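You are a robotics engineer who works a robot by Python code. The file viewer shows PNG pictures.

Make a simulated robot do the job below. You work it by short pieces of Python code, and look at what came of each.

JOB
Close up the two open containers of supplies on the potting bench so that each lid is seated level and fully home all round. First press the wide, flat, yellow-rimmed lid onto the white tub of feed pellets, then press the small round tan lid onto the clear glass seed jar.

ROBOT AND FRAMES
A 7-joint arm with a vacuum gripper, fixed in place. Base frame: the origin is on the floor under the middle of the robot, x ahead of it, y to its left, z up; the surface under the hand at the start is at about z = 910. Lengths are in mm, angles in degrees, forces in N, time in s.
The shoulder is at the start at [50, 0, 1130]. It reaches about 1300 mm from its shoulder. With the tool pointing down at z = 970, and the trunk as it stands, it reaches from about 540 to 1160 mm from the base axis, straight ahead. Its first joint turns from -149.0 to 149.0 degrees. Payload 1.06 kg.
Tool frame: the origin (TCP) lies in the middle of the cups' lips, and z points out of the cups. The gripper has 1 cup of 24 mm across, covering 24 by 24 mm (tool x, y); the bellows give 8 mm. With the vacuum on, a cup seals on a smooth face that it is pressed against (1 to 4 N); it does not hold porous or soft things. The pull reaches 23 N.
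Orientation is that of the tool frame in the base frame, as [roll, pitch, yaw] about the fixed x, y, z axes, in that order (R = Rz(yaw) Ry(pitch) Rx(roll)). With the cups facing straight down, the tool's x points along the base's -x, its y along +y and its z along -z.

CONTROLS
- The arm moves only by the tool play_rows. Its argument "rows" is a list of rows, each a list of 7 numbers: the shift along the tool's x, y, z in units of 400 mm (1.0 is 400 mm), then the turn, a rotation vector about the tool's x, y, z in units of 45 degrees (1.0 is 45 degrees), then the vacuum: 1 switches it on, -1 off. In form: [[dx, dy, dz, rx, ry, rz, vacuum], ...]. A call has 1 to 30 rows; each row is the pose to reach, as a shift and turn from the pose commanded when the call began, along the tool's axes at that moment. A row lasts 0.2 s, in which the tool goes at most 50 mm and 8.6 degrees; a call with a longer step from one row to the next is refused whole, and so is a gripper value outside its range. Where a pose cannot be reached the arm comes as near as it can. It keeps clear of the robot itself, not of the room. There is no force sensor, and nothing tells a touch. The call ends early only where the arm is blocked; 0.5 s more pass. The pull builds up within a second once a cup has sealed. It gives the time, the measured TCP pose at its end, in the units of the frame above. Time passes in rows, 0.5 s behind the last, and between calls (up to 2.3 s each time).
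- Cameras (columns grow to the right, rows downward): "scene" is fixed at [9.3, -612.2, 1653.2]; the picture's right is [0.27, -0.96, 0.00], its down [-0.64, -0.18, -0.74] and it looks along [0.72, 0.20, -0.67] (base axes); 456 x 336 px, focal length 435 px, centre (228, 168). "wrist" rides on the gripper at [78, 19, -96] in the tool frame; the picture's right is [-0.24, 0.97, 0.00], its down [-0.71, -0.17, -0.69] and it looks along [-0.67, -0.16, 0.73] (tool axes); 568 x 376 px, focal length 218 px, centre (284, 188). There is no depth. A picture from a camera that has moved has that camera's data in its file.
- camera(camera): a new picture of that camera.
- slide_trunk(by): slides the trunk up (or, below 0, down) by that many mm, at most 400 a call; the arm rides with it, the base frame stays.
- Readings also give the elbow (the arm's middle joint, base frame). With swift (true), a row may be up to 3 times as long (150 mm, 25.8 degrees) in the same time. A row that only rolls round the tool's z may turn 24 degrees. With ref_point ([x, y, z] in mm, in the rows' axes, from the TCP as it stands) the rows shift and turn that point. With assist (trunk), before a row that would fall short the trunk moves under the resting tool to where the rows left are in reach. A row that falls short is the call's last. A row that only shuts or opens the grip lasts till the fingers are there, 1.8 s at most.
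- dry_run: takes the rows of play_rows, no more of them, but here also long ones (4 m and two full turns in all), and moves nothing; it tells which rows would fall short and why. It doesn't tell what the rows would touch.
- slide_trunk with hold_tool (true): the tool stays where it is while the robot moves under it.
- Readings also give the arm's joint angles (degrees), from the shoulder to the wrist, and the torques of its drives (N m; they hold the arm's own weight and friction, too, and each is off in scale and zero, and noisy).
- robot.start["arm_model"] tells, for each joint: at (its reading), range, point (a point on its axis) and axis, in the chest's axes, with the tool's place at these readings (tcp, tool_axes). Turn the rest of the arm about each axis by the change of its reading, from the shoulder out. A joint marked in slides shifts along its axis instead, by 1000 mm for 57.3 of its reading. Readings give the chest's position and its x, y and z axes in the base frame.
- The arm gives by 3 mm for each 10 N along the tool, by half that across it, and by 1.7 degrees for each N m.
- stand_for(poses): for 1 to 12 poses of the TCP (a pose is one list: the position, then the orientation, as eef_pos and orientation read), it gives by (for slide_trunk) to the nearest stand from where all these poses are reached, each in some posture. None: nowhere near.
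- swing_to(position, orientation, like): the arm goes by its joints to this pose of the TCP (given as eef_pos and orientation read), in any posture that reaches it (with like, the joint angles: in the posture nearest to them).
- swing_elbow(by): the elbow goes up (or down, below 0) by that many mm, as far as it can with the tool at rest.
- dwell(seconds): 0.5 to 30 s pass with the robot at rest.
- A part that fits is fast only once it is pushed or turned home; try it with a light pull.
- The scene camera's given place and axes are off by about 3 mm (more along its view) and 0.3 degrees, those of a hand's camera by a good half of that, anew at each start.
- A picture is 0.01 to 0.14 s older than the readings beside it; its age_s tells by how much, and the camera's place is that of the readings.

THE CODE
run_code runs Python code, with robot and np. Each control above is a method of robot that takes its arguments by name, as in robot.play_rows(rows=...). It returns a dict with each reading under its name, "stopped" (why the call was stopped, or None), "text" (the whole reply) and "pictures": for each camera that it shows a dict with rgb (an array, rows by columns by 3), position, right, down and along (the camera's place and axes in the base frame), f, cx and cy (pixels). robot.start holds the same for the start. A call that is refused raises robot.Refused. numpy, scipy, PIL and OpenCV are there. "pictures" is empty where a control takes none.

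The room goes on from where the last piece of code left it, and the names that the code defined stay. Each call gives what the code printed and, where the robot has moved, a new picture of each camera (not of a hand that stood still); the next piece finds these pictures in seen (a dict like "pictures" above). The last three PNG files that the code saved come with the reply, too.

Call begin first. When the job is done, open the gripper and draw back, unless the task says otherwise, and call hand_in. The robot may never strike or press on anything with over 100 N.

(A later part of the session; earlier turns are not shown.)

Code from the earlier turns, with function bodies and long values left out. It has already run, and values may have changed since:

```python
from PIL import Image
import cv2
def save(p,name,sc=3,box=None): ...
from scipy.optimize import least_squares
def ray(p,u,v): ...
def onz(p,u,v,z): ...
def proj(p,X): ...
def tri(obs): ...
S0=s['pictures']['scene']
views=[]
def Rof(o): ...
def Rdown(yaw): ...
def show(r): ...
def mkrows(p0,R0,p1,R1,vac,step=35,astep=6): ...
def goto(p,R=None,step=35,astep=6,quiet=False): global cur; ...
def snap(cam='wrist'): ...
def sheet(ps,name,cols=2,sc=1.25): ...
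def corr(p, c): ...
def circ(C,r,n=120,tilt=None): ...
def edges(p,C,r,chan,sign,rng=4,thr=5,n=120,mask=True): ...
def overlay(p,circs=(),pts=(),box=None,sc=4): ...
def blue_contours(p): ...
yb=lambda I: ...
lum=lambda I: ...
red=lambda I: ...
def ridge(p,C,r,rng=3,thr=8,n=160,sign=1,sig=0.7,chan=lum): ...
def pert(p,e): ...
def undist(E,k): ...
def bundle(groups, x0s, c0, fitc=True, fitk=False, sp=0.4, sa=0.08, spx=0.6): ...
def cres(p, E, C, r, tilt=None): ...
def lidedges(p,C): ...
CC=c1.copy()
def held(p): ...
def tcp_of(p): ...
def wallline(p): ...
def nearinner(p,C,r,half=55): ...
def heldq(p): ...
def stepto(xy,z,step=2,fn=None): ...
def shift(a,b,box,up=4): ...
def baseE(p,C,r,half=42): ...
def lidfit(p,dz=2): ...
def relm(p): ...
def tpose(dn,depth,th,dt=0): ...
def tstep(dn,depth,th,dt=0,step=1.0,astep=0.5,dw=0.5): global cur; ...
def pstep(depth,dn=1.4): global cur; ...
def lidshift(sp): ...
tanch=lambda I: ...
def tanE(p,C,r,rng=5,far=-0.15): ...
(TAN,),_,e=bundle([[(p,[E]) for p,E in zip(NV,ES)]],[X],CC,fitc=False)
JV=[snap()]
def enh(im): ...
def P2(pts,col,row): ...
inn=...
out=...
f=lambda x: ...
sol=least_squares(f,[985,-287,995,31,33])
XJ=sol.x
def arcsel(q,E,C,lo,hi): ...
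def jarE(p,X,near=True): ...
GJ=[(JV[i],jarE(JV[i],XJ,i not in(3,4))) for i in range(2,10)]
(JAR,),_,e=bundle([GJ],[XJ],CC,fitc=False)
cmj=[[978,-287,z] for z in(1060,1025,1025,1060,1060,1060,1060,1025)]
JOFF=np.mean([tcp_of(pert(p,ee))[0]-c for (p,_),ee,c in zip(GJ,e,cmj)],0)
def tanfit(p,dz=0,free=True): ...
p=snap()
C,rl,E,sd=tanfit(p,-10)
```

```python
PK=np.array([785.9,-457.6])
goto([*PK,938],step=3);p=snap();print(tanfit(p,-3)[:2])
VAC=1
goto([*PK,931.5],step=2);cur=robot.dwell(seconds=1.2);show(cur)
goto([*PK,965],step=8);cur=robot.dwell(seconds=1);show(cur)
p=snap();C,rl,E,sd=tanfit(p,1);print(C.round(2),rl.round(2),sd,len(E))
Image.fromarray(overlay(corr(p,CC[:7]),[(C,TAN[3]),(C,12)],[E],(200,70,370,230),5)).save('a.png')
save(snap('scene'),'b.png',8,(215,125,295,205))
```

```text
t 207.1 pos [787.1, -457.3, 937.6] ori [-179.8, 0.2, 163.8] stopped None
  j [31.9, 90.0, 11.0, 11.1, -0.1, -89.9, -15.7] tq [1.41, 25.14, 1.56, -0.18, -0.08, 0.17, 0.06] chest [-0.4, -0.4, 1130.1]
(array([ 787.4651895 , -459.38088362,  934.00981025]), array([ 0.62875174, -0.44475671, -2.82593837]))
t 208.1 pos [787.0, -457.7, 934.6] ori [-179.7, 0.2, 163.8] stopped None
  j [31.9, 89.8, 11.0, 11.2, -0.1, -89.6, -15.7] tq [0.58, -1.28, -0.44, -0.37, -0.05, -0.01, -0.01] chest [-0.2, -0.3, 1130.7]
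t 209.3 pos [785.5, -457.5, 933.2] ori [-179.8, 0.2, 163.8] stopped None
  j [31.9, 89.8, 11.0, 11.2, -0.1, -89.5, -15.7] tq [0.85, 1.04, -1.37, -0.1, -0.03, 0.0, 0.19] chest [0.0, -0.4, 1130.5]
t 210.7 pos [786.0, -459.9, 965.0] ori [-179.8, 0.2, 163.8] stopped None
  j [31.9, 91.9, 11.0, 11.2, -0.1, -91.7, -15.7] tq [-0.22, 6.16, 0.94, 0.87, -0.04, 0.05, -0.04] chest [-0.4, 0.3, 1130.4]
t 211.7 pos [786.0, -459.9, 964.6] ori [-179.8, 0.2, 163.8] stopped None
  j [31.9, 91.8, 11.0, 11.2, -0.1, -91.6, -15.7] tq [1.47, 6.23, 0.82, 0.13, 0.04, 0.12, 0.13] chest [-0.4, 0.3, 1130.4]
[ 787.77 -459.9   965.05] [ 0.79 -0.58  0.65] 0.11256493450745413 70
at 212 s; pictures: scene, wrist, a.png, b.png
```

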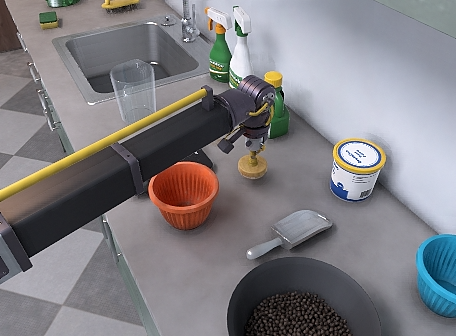

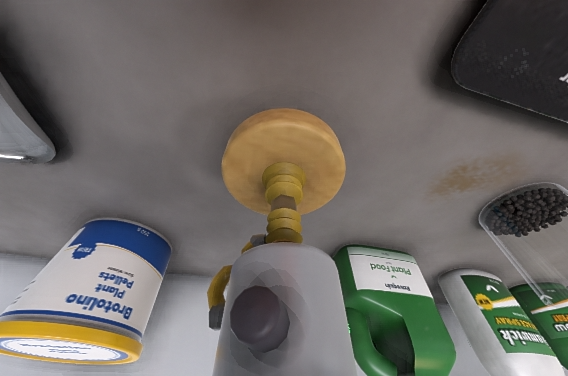

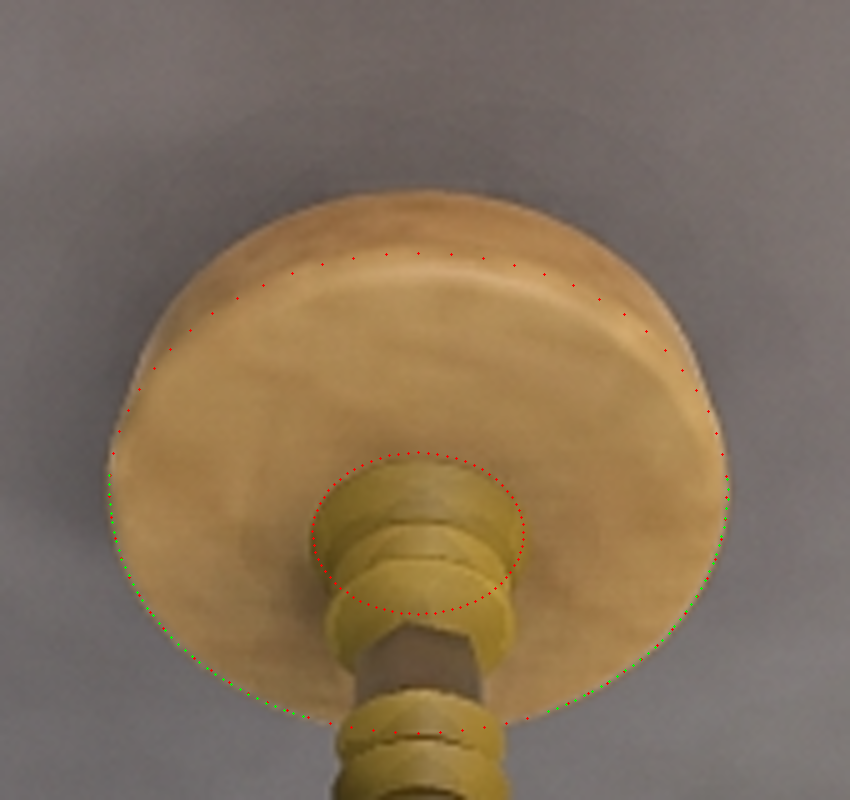

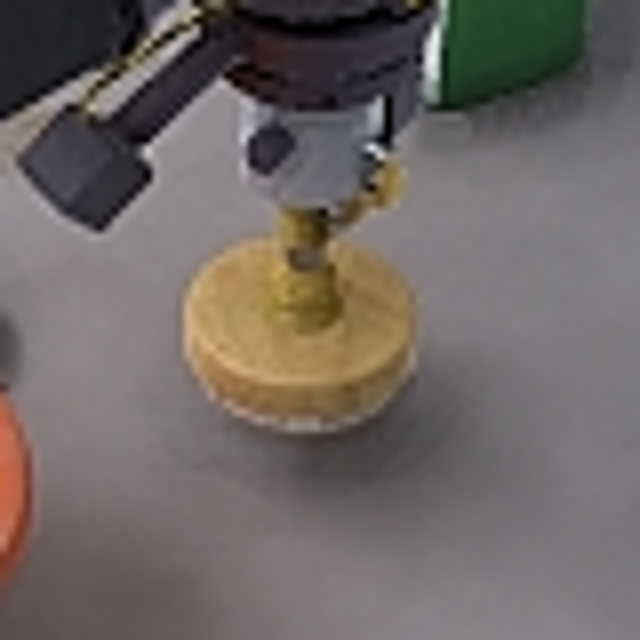

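```python
JA=np.array([976.4,-293.1])
goto([*PK,1060],step=20,quiet=True)
goto([*JA,1060],step=25,quiet=True)
KV=[]
nj=np.array([np.cos(np.radians(-30)),np.sin(np.radians(-30))]);tj=np.array([-nj[1],nj[0]])
def jrel(p):
    q=corr(p,CC[:7]);C,rl,E,sd=tanfit(p,0.3)
    Es=jarE(p,JAR)
    sol=least_squares(lambda x:np.concatenate([cres(q,Es[0],np.r_[x,JAR[2]],JAR[3]) if len(Es[0]) else [],cres(q,Es[1],np.r_[x,JAR[2]],JAR[4])]),JAR[:2],loss='soft_l1',f_scale=0.3)
    print('lid',C.round(1),'rel',rl.round(1),'jar',sol.x.round(1),'lid-jar',(C[:2]-sol.x).round(2),[len(a) for a in Es],'%.2f'%np.std(sol.fun))
    return overlay(q,[(np.r_[sol.x,JAR[2]],JAR[4])],Es+[E],(210,50,360,225),4)
ims=[]
for z in (1060,1045,1032):
    goto([*JA,z],step=8,quiet=True);cur=robot.dwell(seconds=2);p=snap();KV.append(p);print(z,cur['eef_pos'],cur['orientation'],cur['joint torques']);ims.append(jrel(p))
SJ=snap('scene')
ims.append(cv2.resize(SJ['rgb'][65:135,180:240],(600,700),interpolation=cv2.INTER_CUBIC))
sheet(ims,'a.png',2,1)
```

```text
1060 [977.9, -295.3, 1059.8] [-179.8, 0.2, 163.8] [1.21, 6.55, 1.96, 0.98, 0.07, 0.1, 0.0]
lid [ 979.1 -296.4 1059.7] rel [ 1.  -0.7 -0.1] jar [ 979.2 -295.6] lid-jar [-0.09 -0.82] [14, 41] 0.23
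1045 [977.5, -296.5, 1044.7] [-179.8, 0.2, 163.8] [0.97, 7.6, 2.65, -0.37, -0.04, 0.09, 0.09]
lid [ 978.8 -297.1 1043.4] rel [ 1.  -0.7 -0.3] jar [ 978.9 -296.3] lid-jar [-0.07 -0.84] [4, 42] 0.33
1032 [977.9, -295.6, 1031.7] [-179.8, 0.2, 163.8] [0.55, 7.14, 1.32, 1.48, -0.05, -0.02, 0.02]
lid [ 978.5 -296.4 1031.2] rel [ 0.9 -0.6 -0.4] jar [ 978.9 -295.7] lid-jar [-0.4  -0.66] [1, 36] 0.60
at 224 s; pictures: scene, wrist, a.png
```

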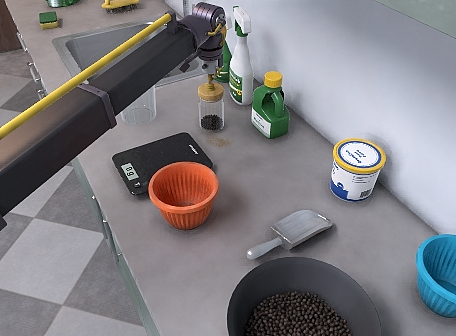

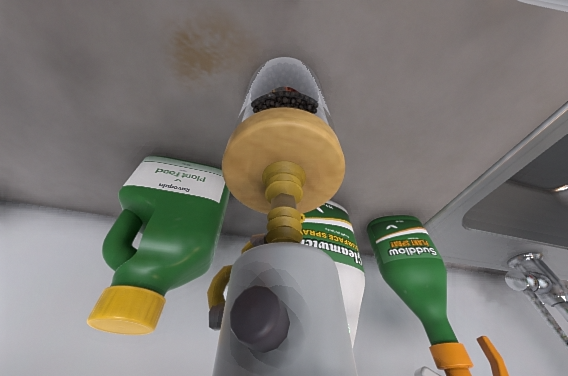

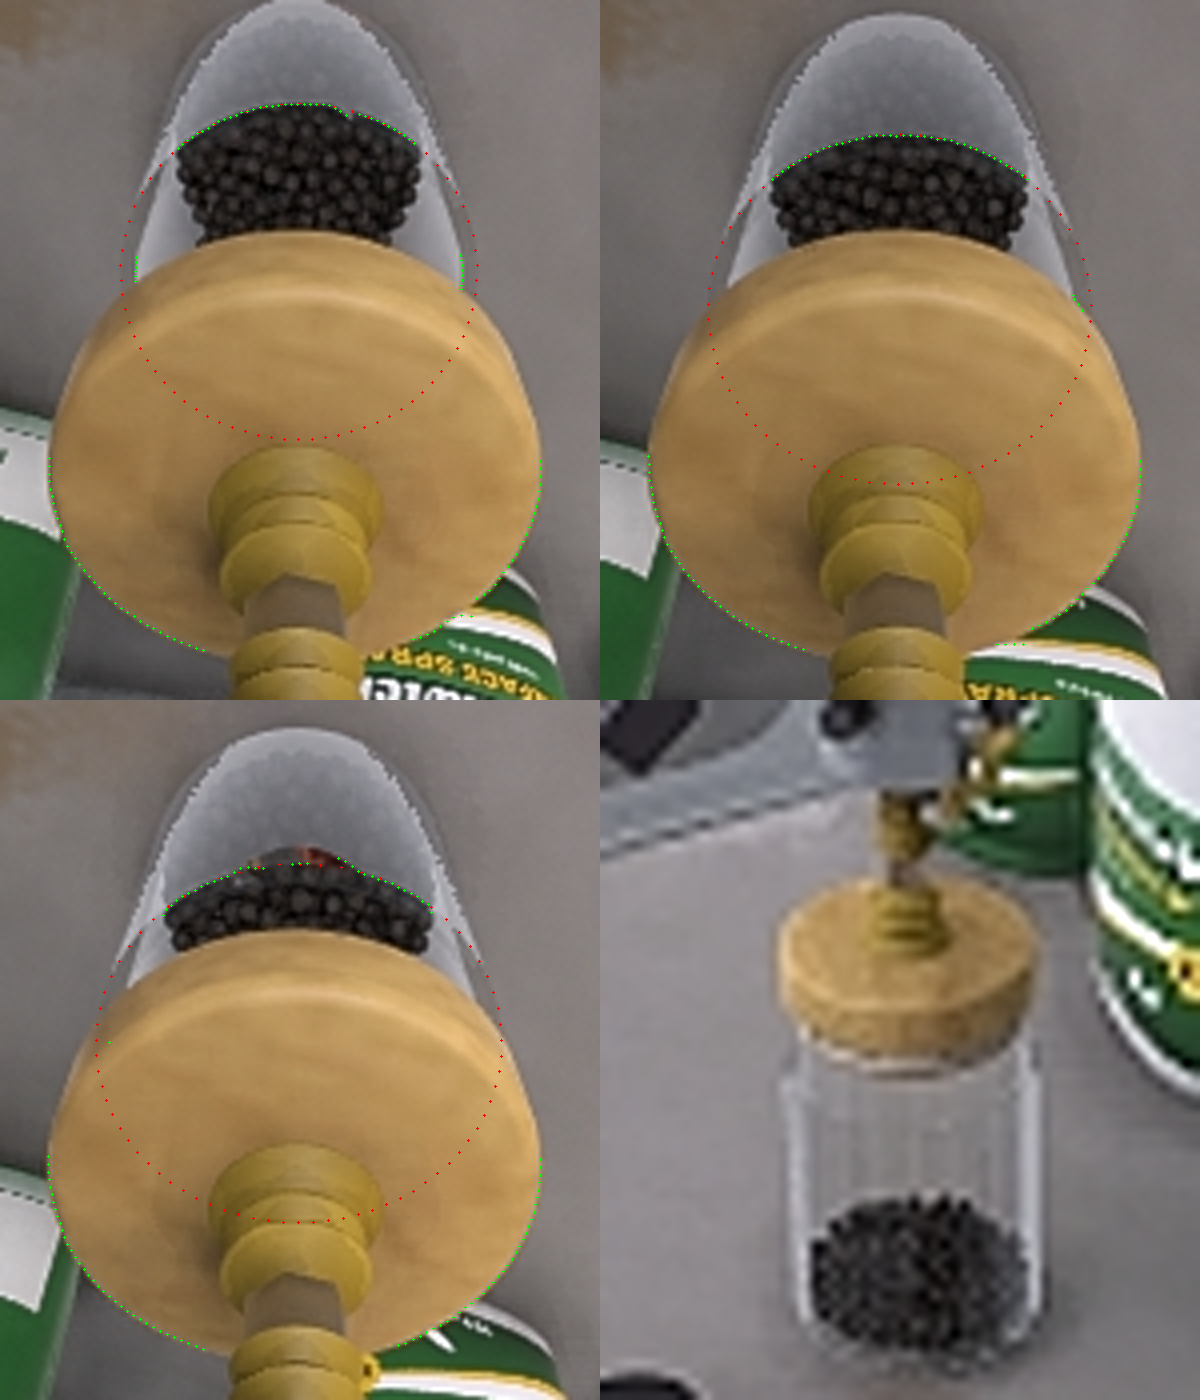

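```python
JA2=JA+[0.2,0.8]
goto([*JA2,1045],step=5,quiet=True);cur=robot.dwell(seconds=1);p=snap();jrel(p)
def jshift(sp): return shift(SJ,sp,(196,112,226,133)).round(2)
def jstep(xy,z,step=1.5,R=None,astep=0.5):
    r=goto([*xy,z],R,step=step,astep=astep,quiet=True);p=snap();KV.append(p);sp=snap('scene')
    F=(7.1-r['joint torques'][1])/0.975
    C,rl,E,sd=tanfit(p,jstep.dz);jstep.dz=rl[2]
    print('cmd %.1f'%z,r['eef_pos'],'F %.1f'%F,r['joint torques'],'lid',C.round(1),'rel',rl.round(1),'jar',jshift(sp)[:2])
    return F
jstep.dz=0
goto([*JA2,1026],step=5,quiet=True)
for z in (1023,1021,1019,1017,1015,1013):
    F=jstep(JA2,z)
    if F>2.2 or cur['stopped']: break
sheet([overlay(KV[-1],box=(210,50,360,225),sc=4),cv2.resize(views[-1]['rgb'][65:135,180:240],(600,700),interpolation=cv2.INTER_CUBIC)],'a.png',2,1)
```

```text
lid [ 979.3 -295.9 1044.3] rel [ 0.9 -0.6 -0.4] jar [ 979.  -296.6] lid-jar [0.34 0.75] [4, 42] 0.44
cmd 1023.0 [977.6, -293.2, 1021.2] F 0.2 [0.81, 6.91, 0.39, 0.58, 0.07, 0.13, 0.02] lid [ 978.9 -294.4 1021.7] rel [ 0.9 -0.6 -0.4] jar [-0. -0.]
cmd 1021.0 [976.4, -292.6, 1021.5] F 1.0 [1.83, 6.14, 0.43, -0.43, -0.08, 0.3, -0.02] lid [ 978.4 -294.1 1019.7] rel [ 0.8 -0.6 -0.4] jar [-0. -0.]
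cmd 1019.0 [978.0, -294.2, 1019.4] F 0.1 [0.82, 6.97, 1.98, -0.11, 0.06, 0.32, -0.03] lid [ 978.  -295.2 1018.8] rel [ 0.8 -0.6 -0.4] jar [-0.   -0.01]
cmd 1017.0 [977.0, -293.8, 1015.9] F 0.4 [0.96, 6.69, 1.39, -0.14, 0.03, 0.31, -0.04] lid [ 977.7 -294.3 1016.7] rel [ 0.8 -0.6 -0.4] jar [-0. -0.]
cmd 1015.0 [977.1, -291.8, 1015.1] F -0.4 [0.99, 7.49, 1.66, 0.1, 0.0, 0.25, 0.14] lid [ 978.1 -294.3 1013.9] rel [ 0.8 -0.6 -0.4] jar [-0. -0.]
cmd 1013.0 [977.6, -293.8, 1013.1] F -0.1 [0.3, 7.18, 2.01, 0.94, -0.07, 0.22, 0.07] lid [ 977.9 -294.6 1011.5] rel [ 0.7 -0.6 -0.5] jar [-0.   -0.01]
at 231 s; pictures: scene, wrist, a.png
```

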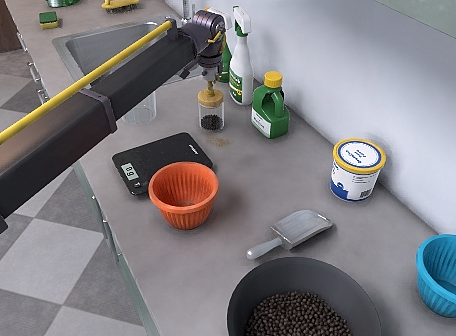

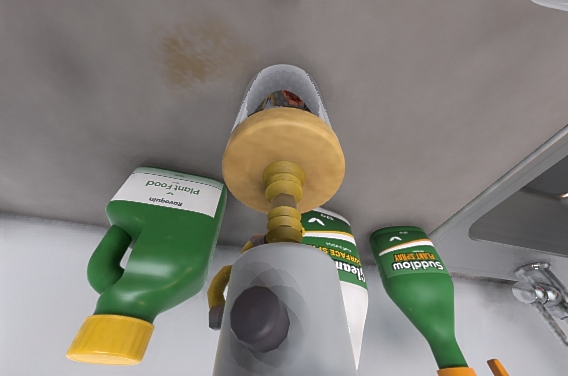

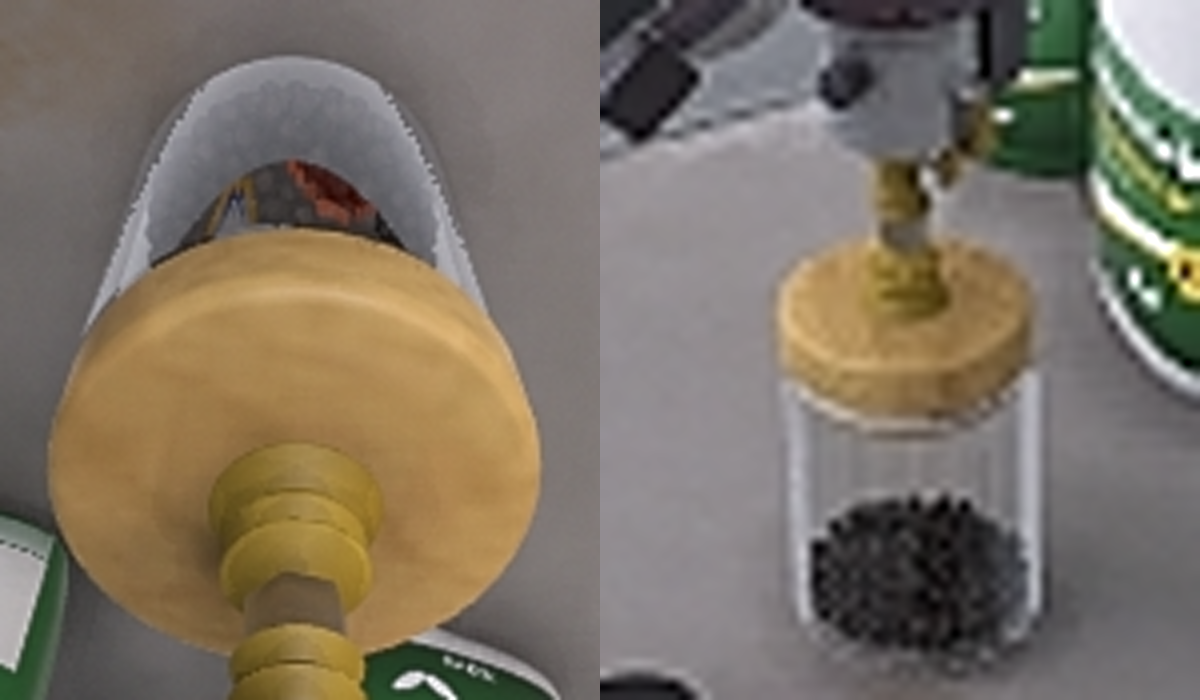

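```python
JA3=JA2+[0,-0.4]
for z in (1011,1009,1007,1005,1003,1001):
    F=jstep(JA3,z)
    if F>6 or cur['stopped']: break
sheet([overlay(KV[-1],box=(210,50,360,225),sc=4),cv2.resize(views[-1]['rgb'][65:135,180:240],(600,700),interpolation=cv2.INTER_CUBIC)],'a.png',2,1)
```

```text
cmd 1011.0 [977.8, -293.4, 1010.1] F 0.9 [1.19, 6.22, 1.09, 0.96, -0.09, 0.23, -0.07] lid [ 976.6 -294.8 1009.7] rel [ 0.7 -0.6 -0.5] jar [-0.   -0.01]
cmd 1009.0 [978.1, -294.0, 1010.5] F 2.9 [0.96, 4.31, 0.39, -1.18, 0.12, -0.06, 0.05] lid [ 978.8 -294.3 1009.3] rel [ 0.8 -0.6 -0.4] jar [-0.01 -0.02]
cmd 1007.0 [977.0, -295.0, 1010.5] F 7.0 [0.18, 0.28, -0.66, -1.74, 0.2, -0.31, -0.12] lid [ 979.2 -294.6 1008.2] rel [ 0.9 -0.6 -0.1] jar [-0.01 -0.03]
at 233 s; pictures: scene, wrist, a.png
```

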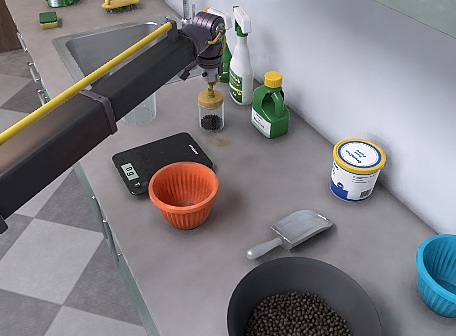

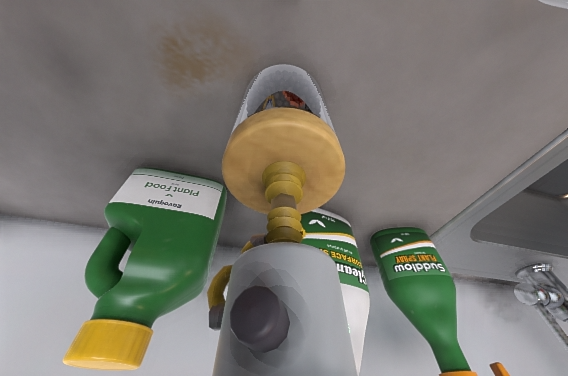

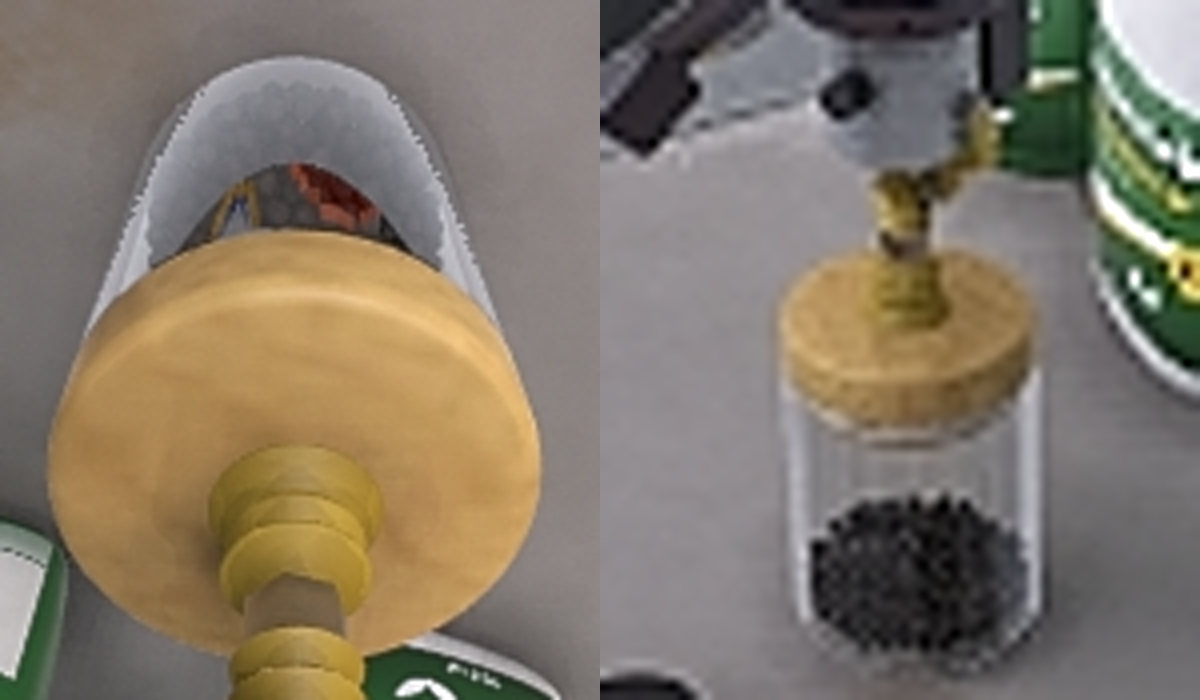

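```python
def jrel2(p):
    # lid vs jar, jar from its base's near edge
    q=corr(p,CC[:7]);C,rl,E,sd=tanfit(p,jstep.dz)
    Eb=arcsel(q,edges(q,np.r_[JAR[:2],JB[0]],JB[1],lum,-1,rng=3,thr=5,n=300),np.r_[JAR[:2],JB[0]],0,32)
    sol=least_squares(lambda x:cres(q,Eb,np.r_[x,JB[0]],JB[1]),JAR[:2],loss='soft_l1',f_scale=0.3)
    return C,sol.x,Eb
JB=[914,34.0]
for nm,p in [('JV3',JV[3])]:
    q=corr(p,CC[:7]);Eb=arcsel(q,edges(q,np.r_[JAR[:2],JB[0]],JB[1],lum,-1,rng=3,thr=5,n=300),np.r_[JAR[:2],JB[0]],0,32)
    P=np.array([onz(q,u,v,JB[0]) for u,v in Eb]);print(np.median(np.linalg.norm(P[:,:2]-JAR[:2],axis=1)),len(P))
for i,p in enumerate(KV):
    C,J,Eb=jrel2(p);print(i,C.round(1),J.round(1),(C[:2]-J).round(2),len(Eb))
p=KV[2];q=corr(p,CC[:7]);C=tanfit(p,0)[0]
En=arcsel(q,edges(q,C-[0,0,13],TAN[3],tanch,-1,rng=5,thr=8,n=200),C,0,45)
print('disc depth',least_squares(lambda x:cres(q,En,C-[0,0,x[0]],TAN[3]+0.2),[13]).x)
jstep(JA3,1012)
JA4=JA3+[0,-1.0]
jstep(JA4,1012)
C,J,Eb=jrel2(KV[-1]);print(C.round(1),J.round(1),(C[:2]-J).round(2))
sheet([overlay(KV[-1],[],[Eb],box=(210,50,360,225),sc=4),cv2.resize(views[-1]['rgb'][65:135,180:240],(600,700),interpolation=cv2.INTER_CUBIC)],'a.png',2,1)
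```

```text
35.47189047101769 52
0 [ 979.1 -296.4 1059.7] [ 978.4 -294.7] [ 0.72 -1.68] 53
1 [ 978.8 -297.1 1043.4] [ 977.4 -296. ] [ 1.36 -1.15] 54
2 [ 978.5 -296.4 1031.2] [ 977.6 -294.9] [ 0.84 -1.46] 54
3 [ 978.9 -294.4 1021.7] [ 978.2 -294.8] [0.68 0.39] 53
4 [ 978.4 -294.1 1019.7] [ 977.7 -294.6] [0.76 0.49] 53
5 [ 978.  -295.2 1018.8] [ 977.3 -296. ] [0.7  0.77] 54
6 [ 977.7 -294.3 1016.7] [ 976.9 -295. ] [0.81 0.67] 50
7 [ 978.1 -294.3 1013.9] [ 977.5 -295.2] [0.69 0.9 ] 53
8 [ 977.8 -294.6 1011.5] [ 977. -295.] [0.81 0.39] 54
9 [ 976.6 -294.8 1009.7] [ 975.3 -295.9] [1.3  1.07] 9
10 [ 978.8 -294.3 1009.3] [ 978.  -294.6] [0.79 0.29] 53
11 [ 979.2 -294.6 1008.2] [ 978.2 -294.1] [ 1.04 -0.47] 53
disc depth [13.99368751]
cmd 1012.0 [977.9, -293.6, 1011.0] F -2.4 [0.82, 9.43, 1.79, 1.31, 0.03, 0.17, 0.04] lid [ 978.6 -295.3 1011. ] rel [ 0.8 -0.6 -0.1] jar [-0.2  -0.58]
cmd 1012.0 [976.4, -294.8, 1010.9] F -1.8 [0.85, 8.88, 1.27, 0.46, -0.05, 0.13, 0.06] lid [ 979.  -297.3 1011.6] rel [ 0.8 -0.6 -0.3] jar [ 0.09 -0.25]
[ 979.  -297.3 1011.6] [ 978.4 -297.2] [ 0.61 -0.07]
at 234 s; pictures: scene, wrist, a.png
```

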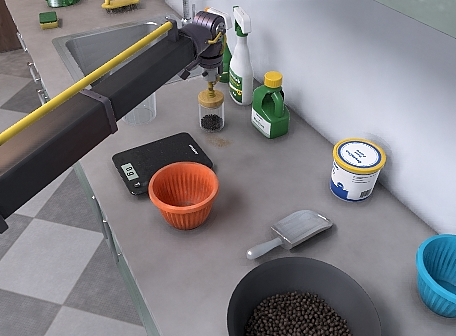

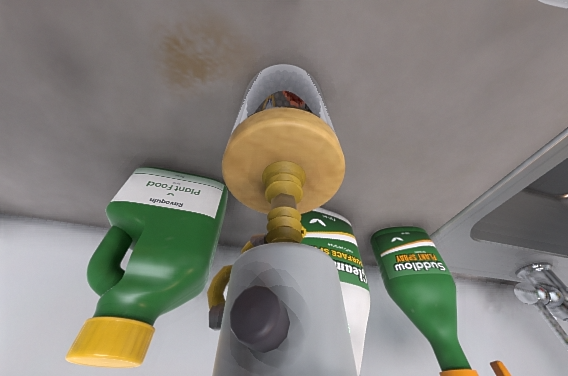

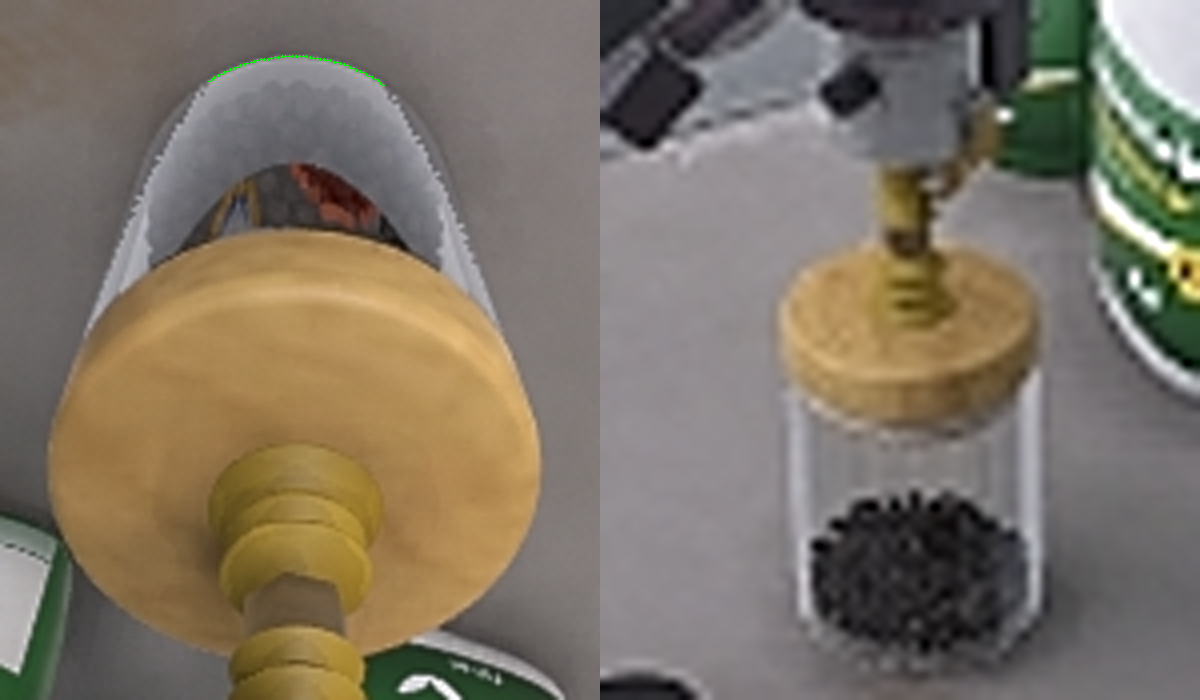

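```python
JA5=JA3+[0,-0.6]
jstep(JA5,1009);jstep(JA5,1007)
Sj2=views[-1]
for z in (1004,1001,998,995,992,989,986,983,980):
    F=jstep(JA5,z);print('      lid px',shift(Sj2,views[-1],(196,101,226,110)).round(2))
    if F>33 or cur['stopped'] or cur['eef_pos'][2]-z>22: break
sheet([overlay(KV[-1],box=(210,50,360,225),sc=4),cv2.resize(views[-1]['rgb'][65:135,180:240],(600,700),interpolation=cv2.INTER_CUBIC)],'a.png',2,1)
```

```text
cmd 1009.0 [977.6, -295.5, 1010.0] F 2.9 [0.0, 4.27, -0.31, -0.7, 0.22, 0.1, 0.11] lid [ 978.1 -296.5 1009.6] rel [ 0.8 -0.7 -0.4] jar [0.05 0.04]
cmd 1007.0 [977.6, -295.7, 1009.6] F 7.0 [-0.37, 0.3, -1.84, -2.32, 0.17, -0.14, -0.01] lid [ 978.1 -296.6 1009.5] rel [ 0.8 -0.6 -0.1] jar [0.05 0.05]
cmd 1004.0 [976.8, -294.8, 1008.3] F 10.2 [0.27, -2.82, -1.56, -2.7, 0.19, -0.27, 0.01] lid [ 978.3 -295.8 1009.9] rel [ 0.7 -0.6  0.9] jar [0.05 0.07]
      lid px [0.   0.01 1.  ]
cmd 1001.0 [978.9, -295.5, 1007.7] F 13.8 [0.35, -6.31, -3.2, -3.4, 0.06, -0.34, 0.01] lid [ 977.  -296.8 1008.7] rel [ 0.7 -0.5  1.8] jar [0.05 0.07]
      lid px [0.07 0.02 0.99]
cmd 998.0 [976.8, -295.4, 1005.6] F 15.2 [0.66, -7.76, -1.89, -4.23, 0.25, -0.4, 0.09] lid [ 978.5 -295.9 1009. ] rel [ 0.8 -0.6  3.1] jar [0.05 0.07]
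      lid px [0.07 0.02 0.99]
cmd 995.0 [977.3, -294.7, 1004.9] F 18.6 [0.61, -11.08, -2.95, -2.92, 0.21, -0.34, 0.2] lid [ 977.5 -297.3 1008.8] rel [ 0.7 -0.5  4.4] jar [0.04 0.08]
      lid px [0.04 0.02 0.99]
cmd 992.0 [977.1, -295.8, 1002.6] F 20.0 [-0.24, -12.36, -2.79, -4.75, 0.02, -0.32, 0.09] lid [ 978.5 -295.4 1009.2] rel [ 0.7 -0.5  6.3] jar [0.04 0.08]
      lid px [0.04 0.02 0.99]
cmd 989.0 [977.2, -295.2, 1001.5] F 22.6 [0.64, -14.89, -3.65, -4.73, 0.12, -0.38, -0.05] lid [ 978.2 -295.9 1008.7] rel [ 0.8 -0.6  8.1] jar [0.03 0.08]
      lid px [0.06 0.06 0.98]
cmd 986.0 [977.2, -295.2, 1001.0] F 28.7 [0.64, -20.88, -4.95, -5.94, 0.09, -0.48, 0.14] lid [ 977.  -295.7 1009.8] rel [ 0.8 -0.6  8.6] jar [0.02 0.08]
      lid px [0.05 0.07 0.97]
cmd 983.0 [977.0, -294.9, 1001.0] F 30.8 [-1.47, -22.97, -3.63, -4.75, 0.14, -0.2, 0.11] lid [ 977.1 -295.6 1009.8] rel [ 0.8 -0.6  8.7] jar [0.01 0.09]
      lid px [0.04 0.06 0.97]
cmd 980.0 [976.8, -294.8, 1000.8] F 39.6 [-0.04, -31.5, -5.57, -7.72, 0.05, -0.69, -0.04] lid [ 976.9 -295.6 1009.8] rel [ 0.7 -0.5  8.9] jar [-0.01  0.11]
      lid px [0.03 0.09 0.96]
at 243 s; pictures: scene, wrist, a.png
```

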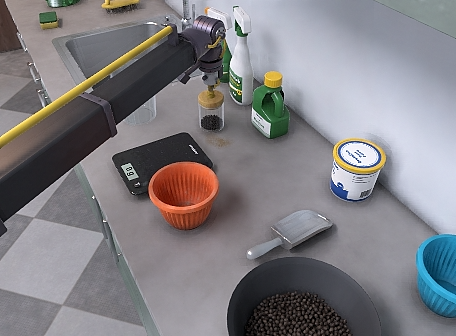

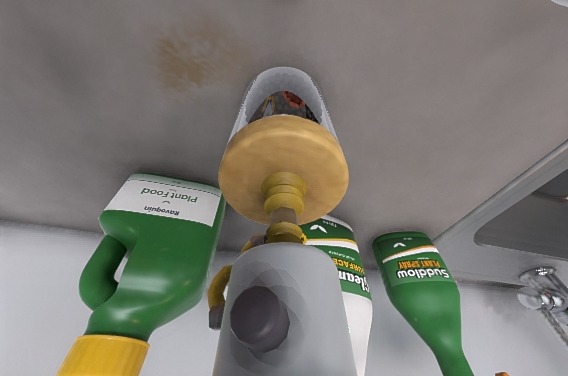

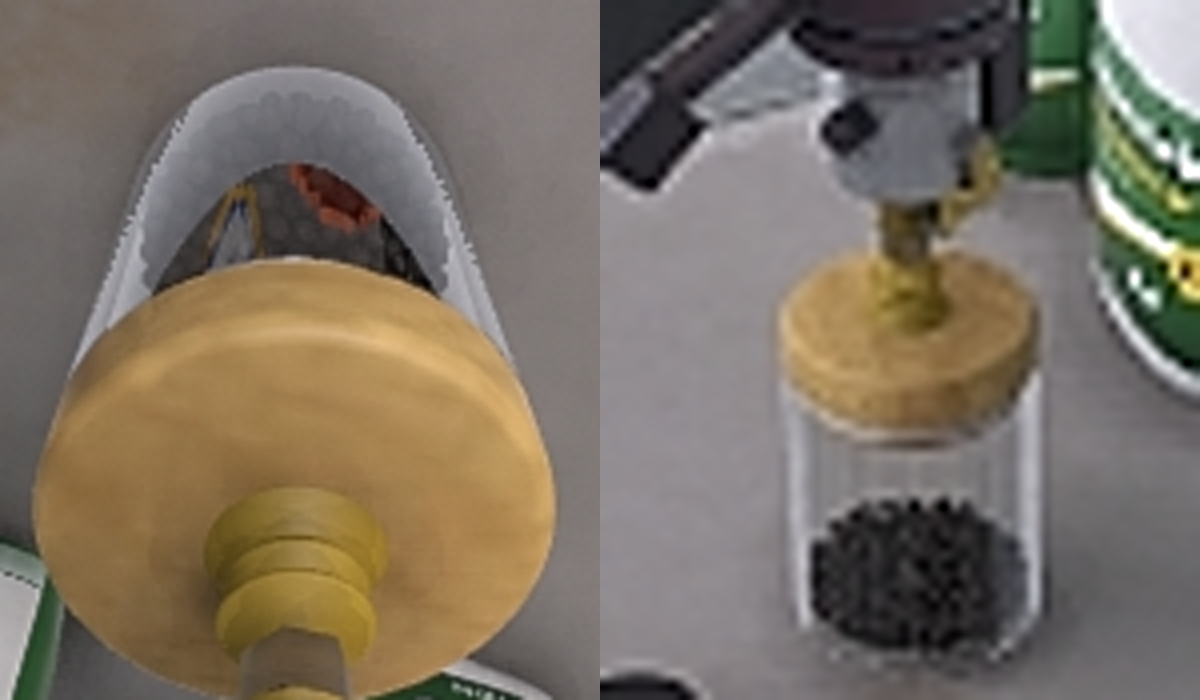

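```python
goto([*JA5,1002],step=3,quiet=True);cur=robot.dwell(seconds=1)
jstep.dz=7
for z in (1005,1008,1011):
    jstep(JA5,z);print('      lid px',shift(Sj2,views[-1],(196,101,226,110)).round(2))
cur=robot.dwell(seconds=2)
for z in (1010,1007,1004): jstep(JA5,z)
VAC=-1
goto([*JA5,1004],quiet=True);cur=robot.dwell(seconds=1.5);show(cur)
goto([*JA5,1020],step=3,quiet=True)
goto([*JA5,1050],step=10)
EV=[snap()];sp=snap('scene');print(jshift(sp),shift(Sj2,sp,(196,101,226,110)).round(2))
for yaw in (-106,-16,74):
    goto([*JA5,1050],Rdown(yaw),quiet=True)
    if yaw!=-16: EV.append(snap())
for p in EV:
    q=corr(p,CC[:7]);C,rl,E,sd=tanfit(p,-41)
    print(C.round(1),round(sd,2))
sheet([p['rgb'][30:200,205:365] for p in EV]+[cv2.resize(sp['rgb'][70:138,180:244],(160,170),interpolation=cv2.INTER_CUBIC)],'a.png',2,4.5)
```

```text
cmd 1005.0 [978.3, -293.9, 1003.7] F -2.3 [1.07, 9.34, 1.8, 1.42, 0.01, 0.08, -0.11] lid [ 979.  -295.5 1008.9] rel [ 0.7 -0.5  6. ] jar [ 0.05 -0.08]
      lid px [-0.01 -0.23  0.95]
cmd 1008.0 [978.1, -294.9, 1007.1] F -2.2 [0.69, 9.26, 1.63, 0.8, -0.13, 0.04, 0.06] lid [ 978.9 -297.3 1011.1] rel [ 0.7 -0.6  5.1] jar [ 0.11 -0.78]
      lid px [ 0.04 -0.85  0.96]
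cmd 1011.0 [976.3, -293.8, 1012.0] F -3.1 [1.58, 10.12, 2.19, 0.73, 0.05, 0.08, 0.13] lid [ 978.  -295.5 1013.4] rel [ 0.7 -0.6  4.3] jar [-0.09 -1.26]
      lid px [-0.19 -1.18  0.9 ]
cmd 1010.0 [977.1, -294.7, 1008.6] F -2.7 [0.66, 9.76, 1.29, 1.33, -0.01, 0.1, 0.07] lid [ 978.2 -295.1 1011. ] rel [ 0.7 -0.6  2.2] jar [-0.05 -0.36]
cmd 1007.0 [978.1, -294.7, 1008.3] F 0.2 [1.25, 6.86, 1.12, 0.65, 0.06, 0.1, -0.08] lid [ 978.1 -296.9 1009.2] rel [ 0.7 -0.5  1.7] jar [-0.02 -0.01]
cmd 1004.0 [978.1, -294.8, 1008.1] F 5.8 [0.98, 1.45, 0.03, -0.21, 0.17, -0.04, 0.12] lid [ 978.1 -297.  1009.2] rel [ 0.7 -0.5  1.8] jar [-0.02 -0.01]
t 255.1 pos [978.1, -294.9, 1005.8] ori [-179.9, 0.2, 163.9] stopped None
  j [17.6, 94.0, 14.1, 14.3, -0.1, -93.8, -1.4] tq [1.0, 25.86, 1.08, 1.41, 0.03, 0.04, 0.09] chest [0.2, 0.6, 1130.0]
t 257.9 pos [977.5, -294.7, 1049.8] ori [-179.9, 0.2, 163.9] stopped None
  j [17.6, 96.6, 14.2, 14.4, -0.1, -96.4, -1.4] tq [1.34, 27.4, 3.65, 3.78, 0.03, 0.0, 0.0] chest [0.5, 0.5, 1130.0]
[-0.02 -0.01  0.99] [ 0.02 -0.01  0.97]
[ 977.6 -295.6 1008.4] 0.07
[ 978.1 -295.9 1008.9] 0.08
[ 976.2 -296.2 1008.8] 0.07
at 268 s; pictures: scene, wrist, a.png
```

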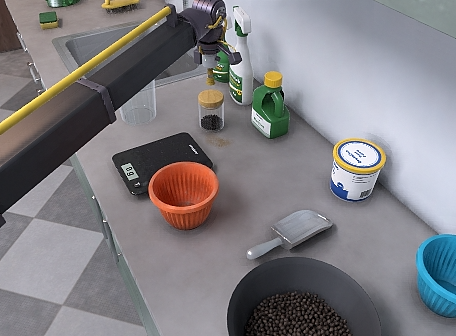

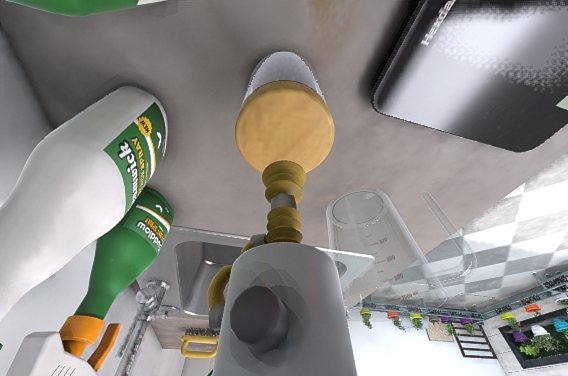

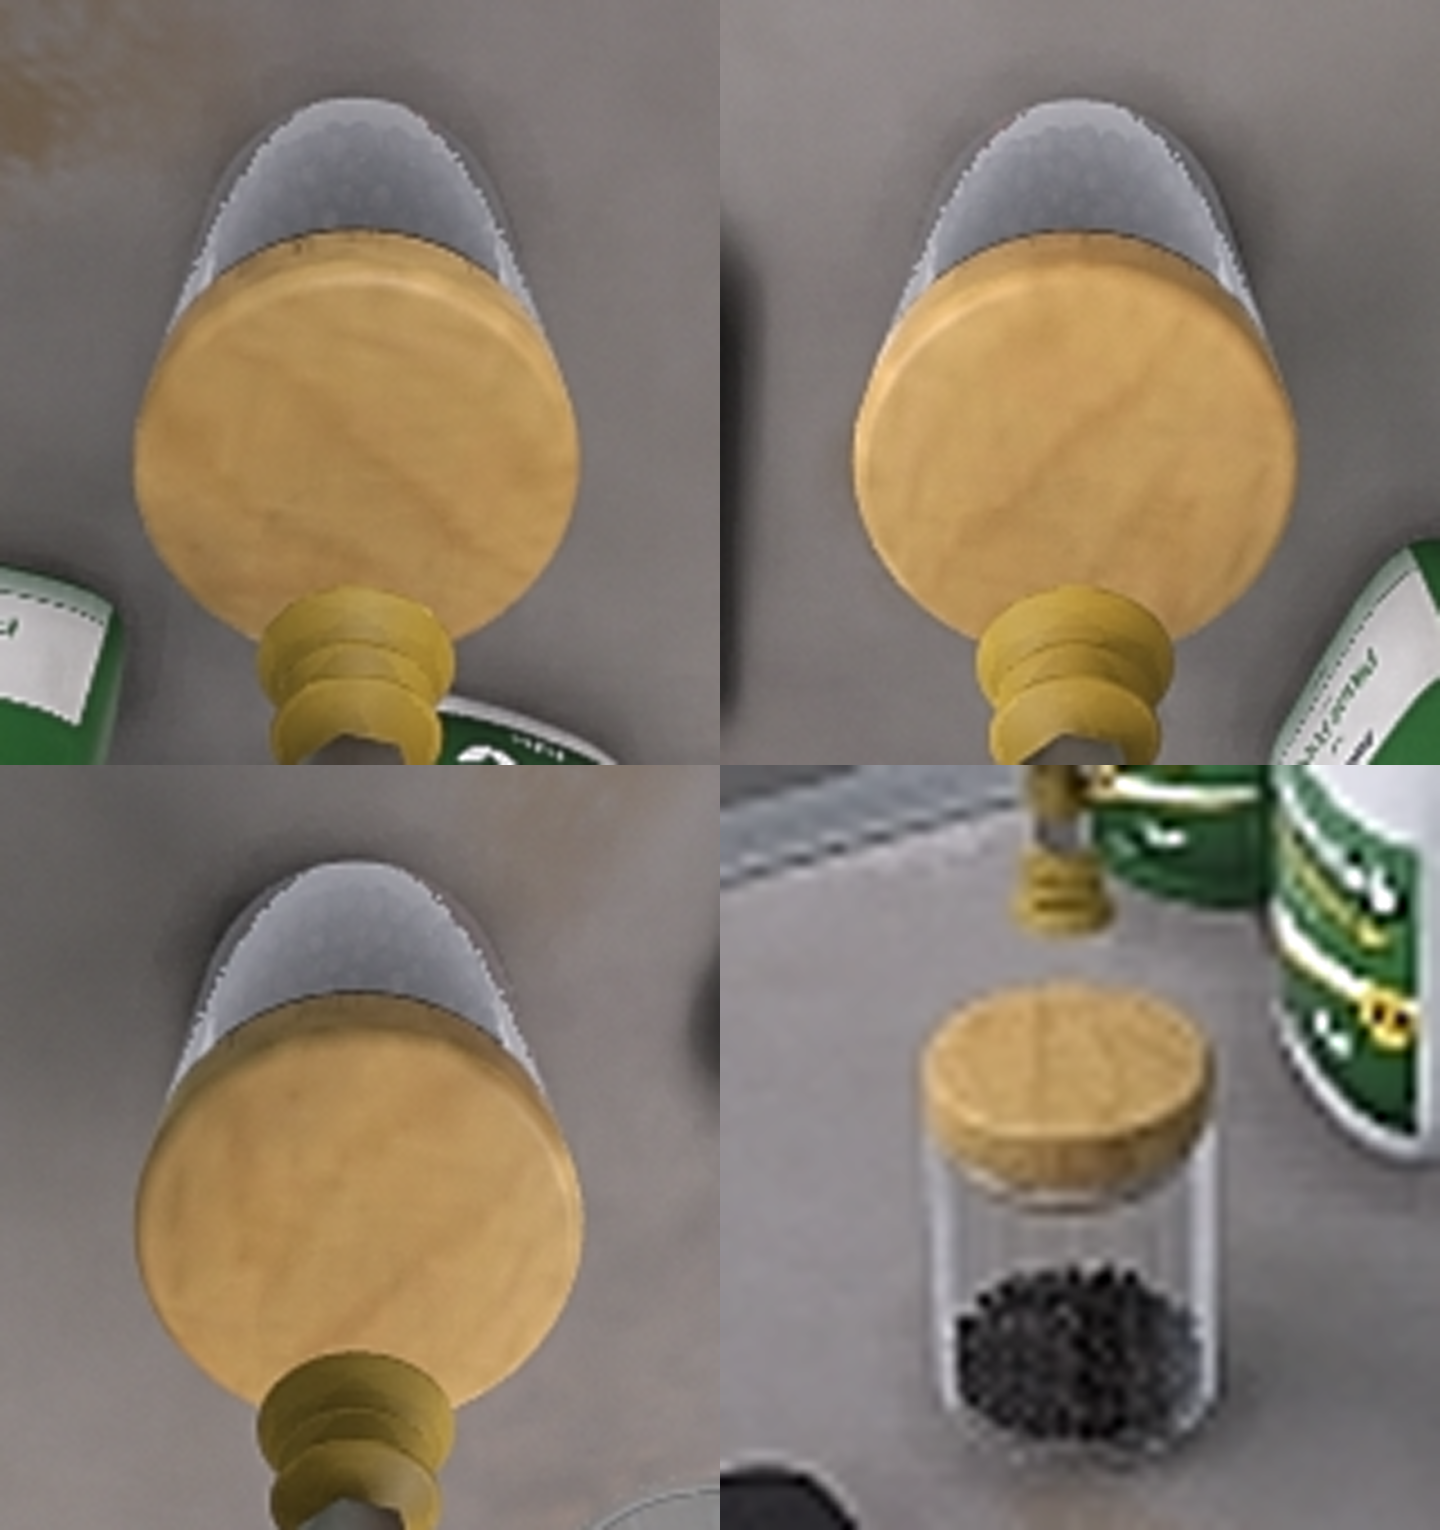

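```python
goto([880,-330,1080],Rdown(30),quiet=True)
goto([800,-450,1060],Rdown(0),quiet=True)
goto([800,-450,965],Rdown(20),quiet=True);a=snap()
goto([800,-450,965],Rdown(-50),quiet=True);b=snap()
goto([800,-450,1150],Rdown(0),quiet=True)
goto([600,-330,1200],Rdown(0))
sp=snap('scene')
def crop(p,X,h):
    u,v=proj(corr(p,CC[:7]),X)[0];x0=int(np.clip(u-h,0,568-2*h));y0=int(np.clip(v-h,0,376-2*h))
    return cv2.resize(p['rgb'][y0:y0+2*h,x0:x0+2*h],(700,700),interpolation=cv2.INTER_CUBIC)
sheet([crop(a,[978,-296,965],75),crop(b,[824,-697,975],95)],'a.png',2,1)
save(sp,'b.png',3)
for nm,bx in dict(scoop=(270,208,335,250),can=(250,90,292,138),bowl=(230,260,380,325),blue=(418,238,450,318),spray=(228,55,254,105)).items(): print(nm,shift(S0,sp,bx).round(2))
```

```text
t 280.1 pos [626.0, -345.2, 1193.4] ori [-179.8, 0.1, 179.9] stopped None
  j [30.9, 111.0, 6.8, 6.9, -0.2, -110.8, -30.8] tq [0.95, 19.41, 13.38, 10.05, -0.05, 0.03, 0.1] chest [0.4, 0.5, 1130.0]
scoop [ 0. -0.  1.]
can [-0.  0.  1.]
bowl [ 0.01 -0.    1.  ]
blue [ 0.   -0.01  1.  ]
spray [ 0. -0.  1.]
at 280 s; pictures: scene, wrist, a.png, b.png
```

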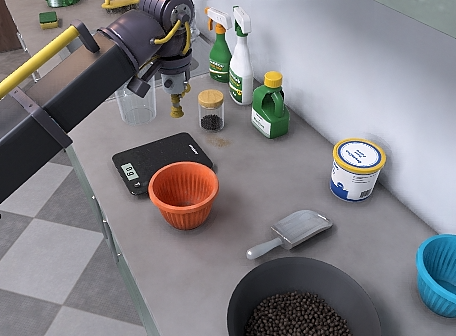

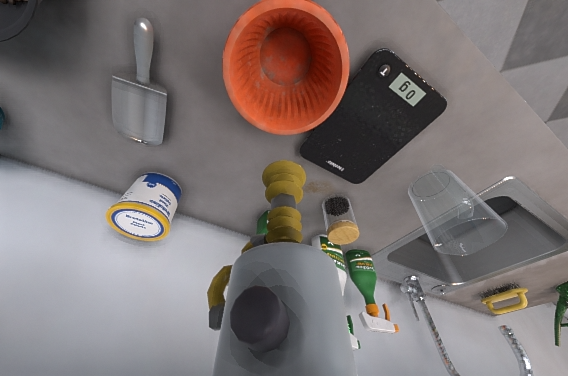

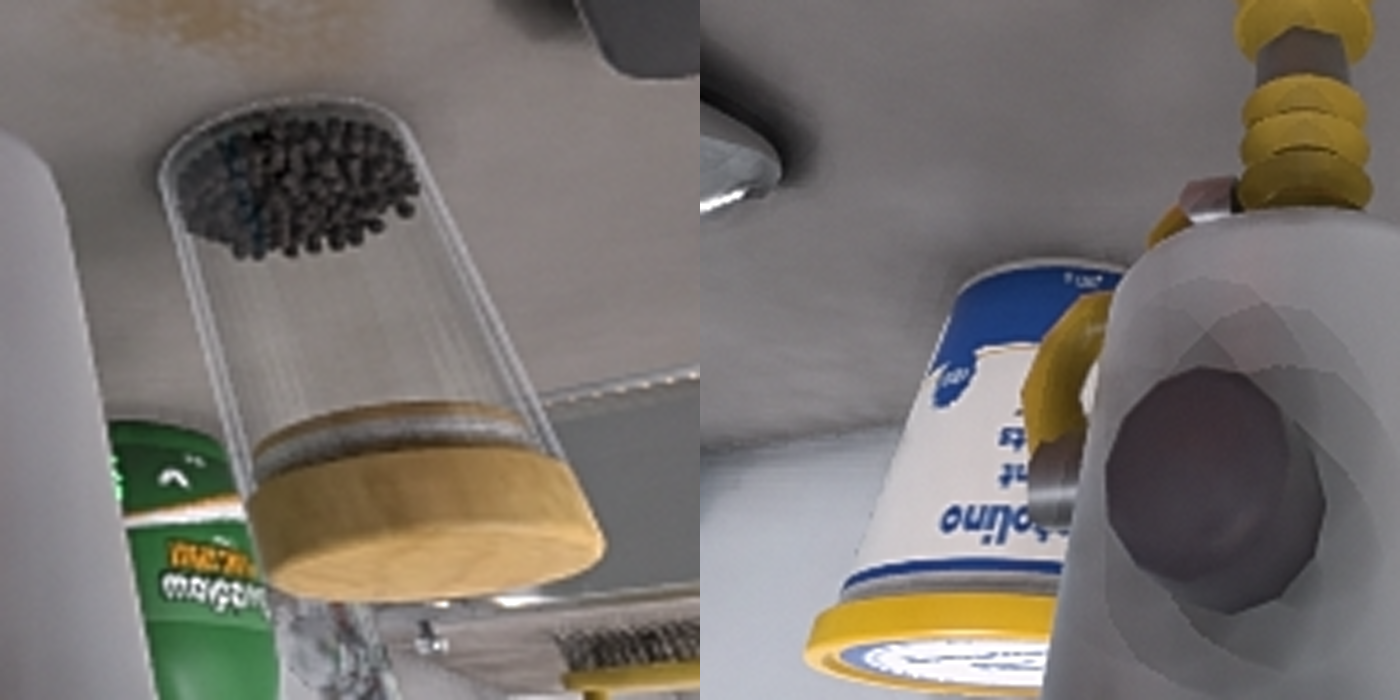

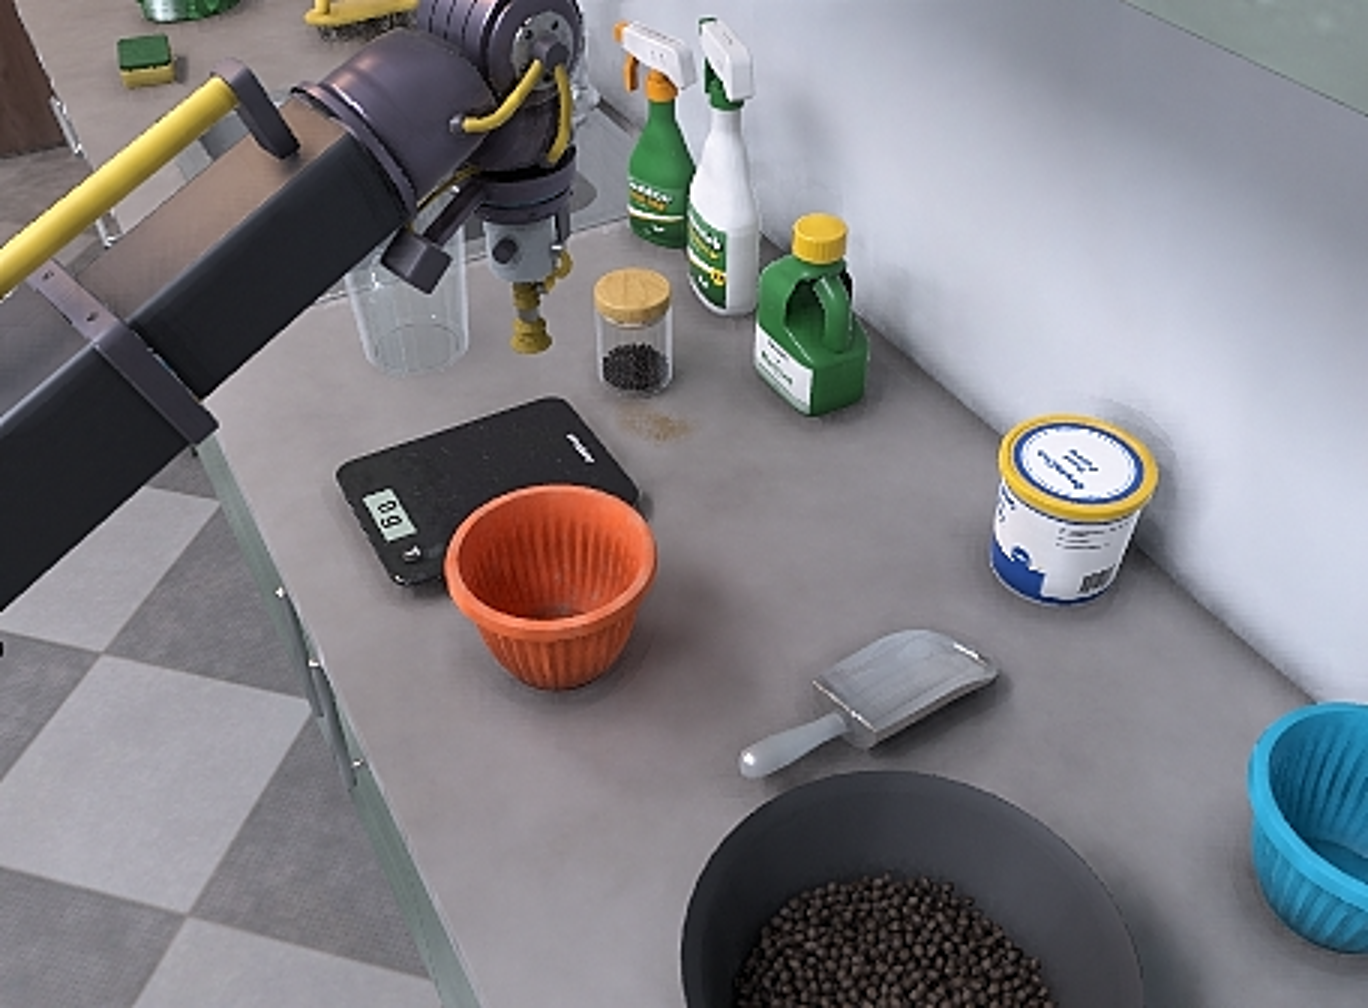

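Request:
hand_in()

```text
Handed in.
```

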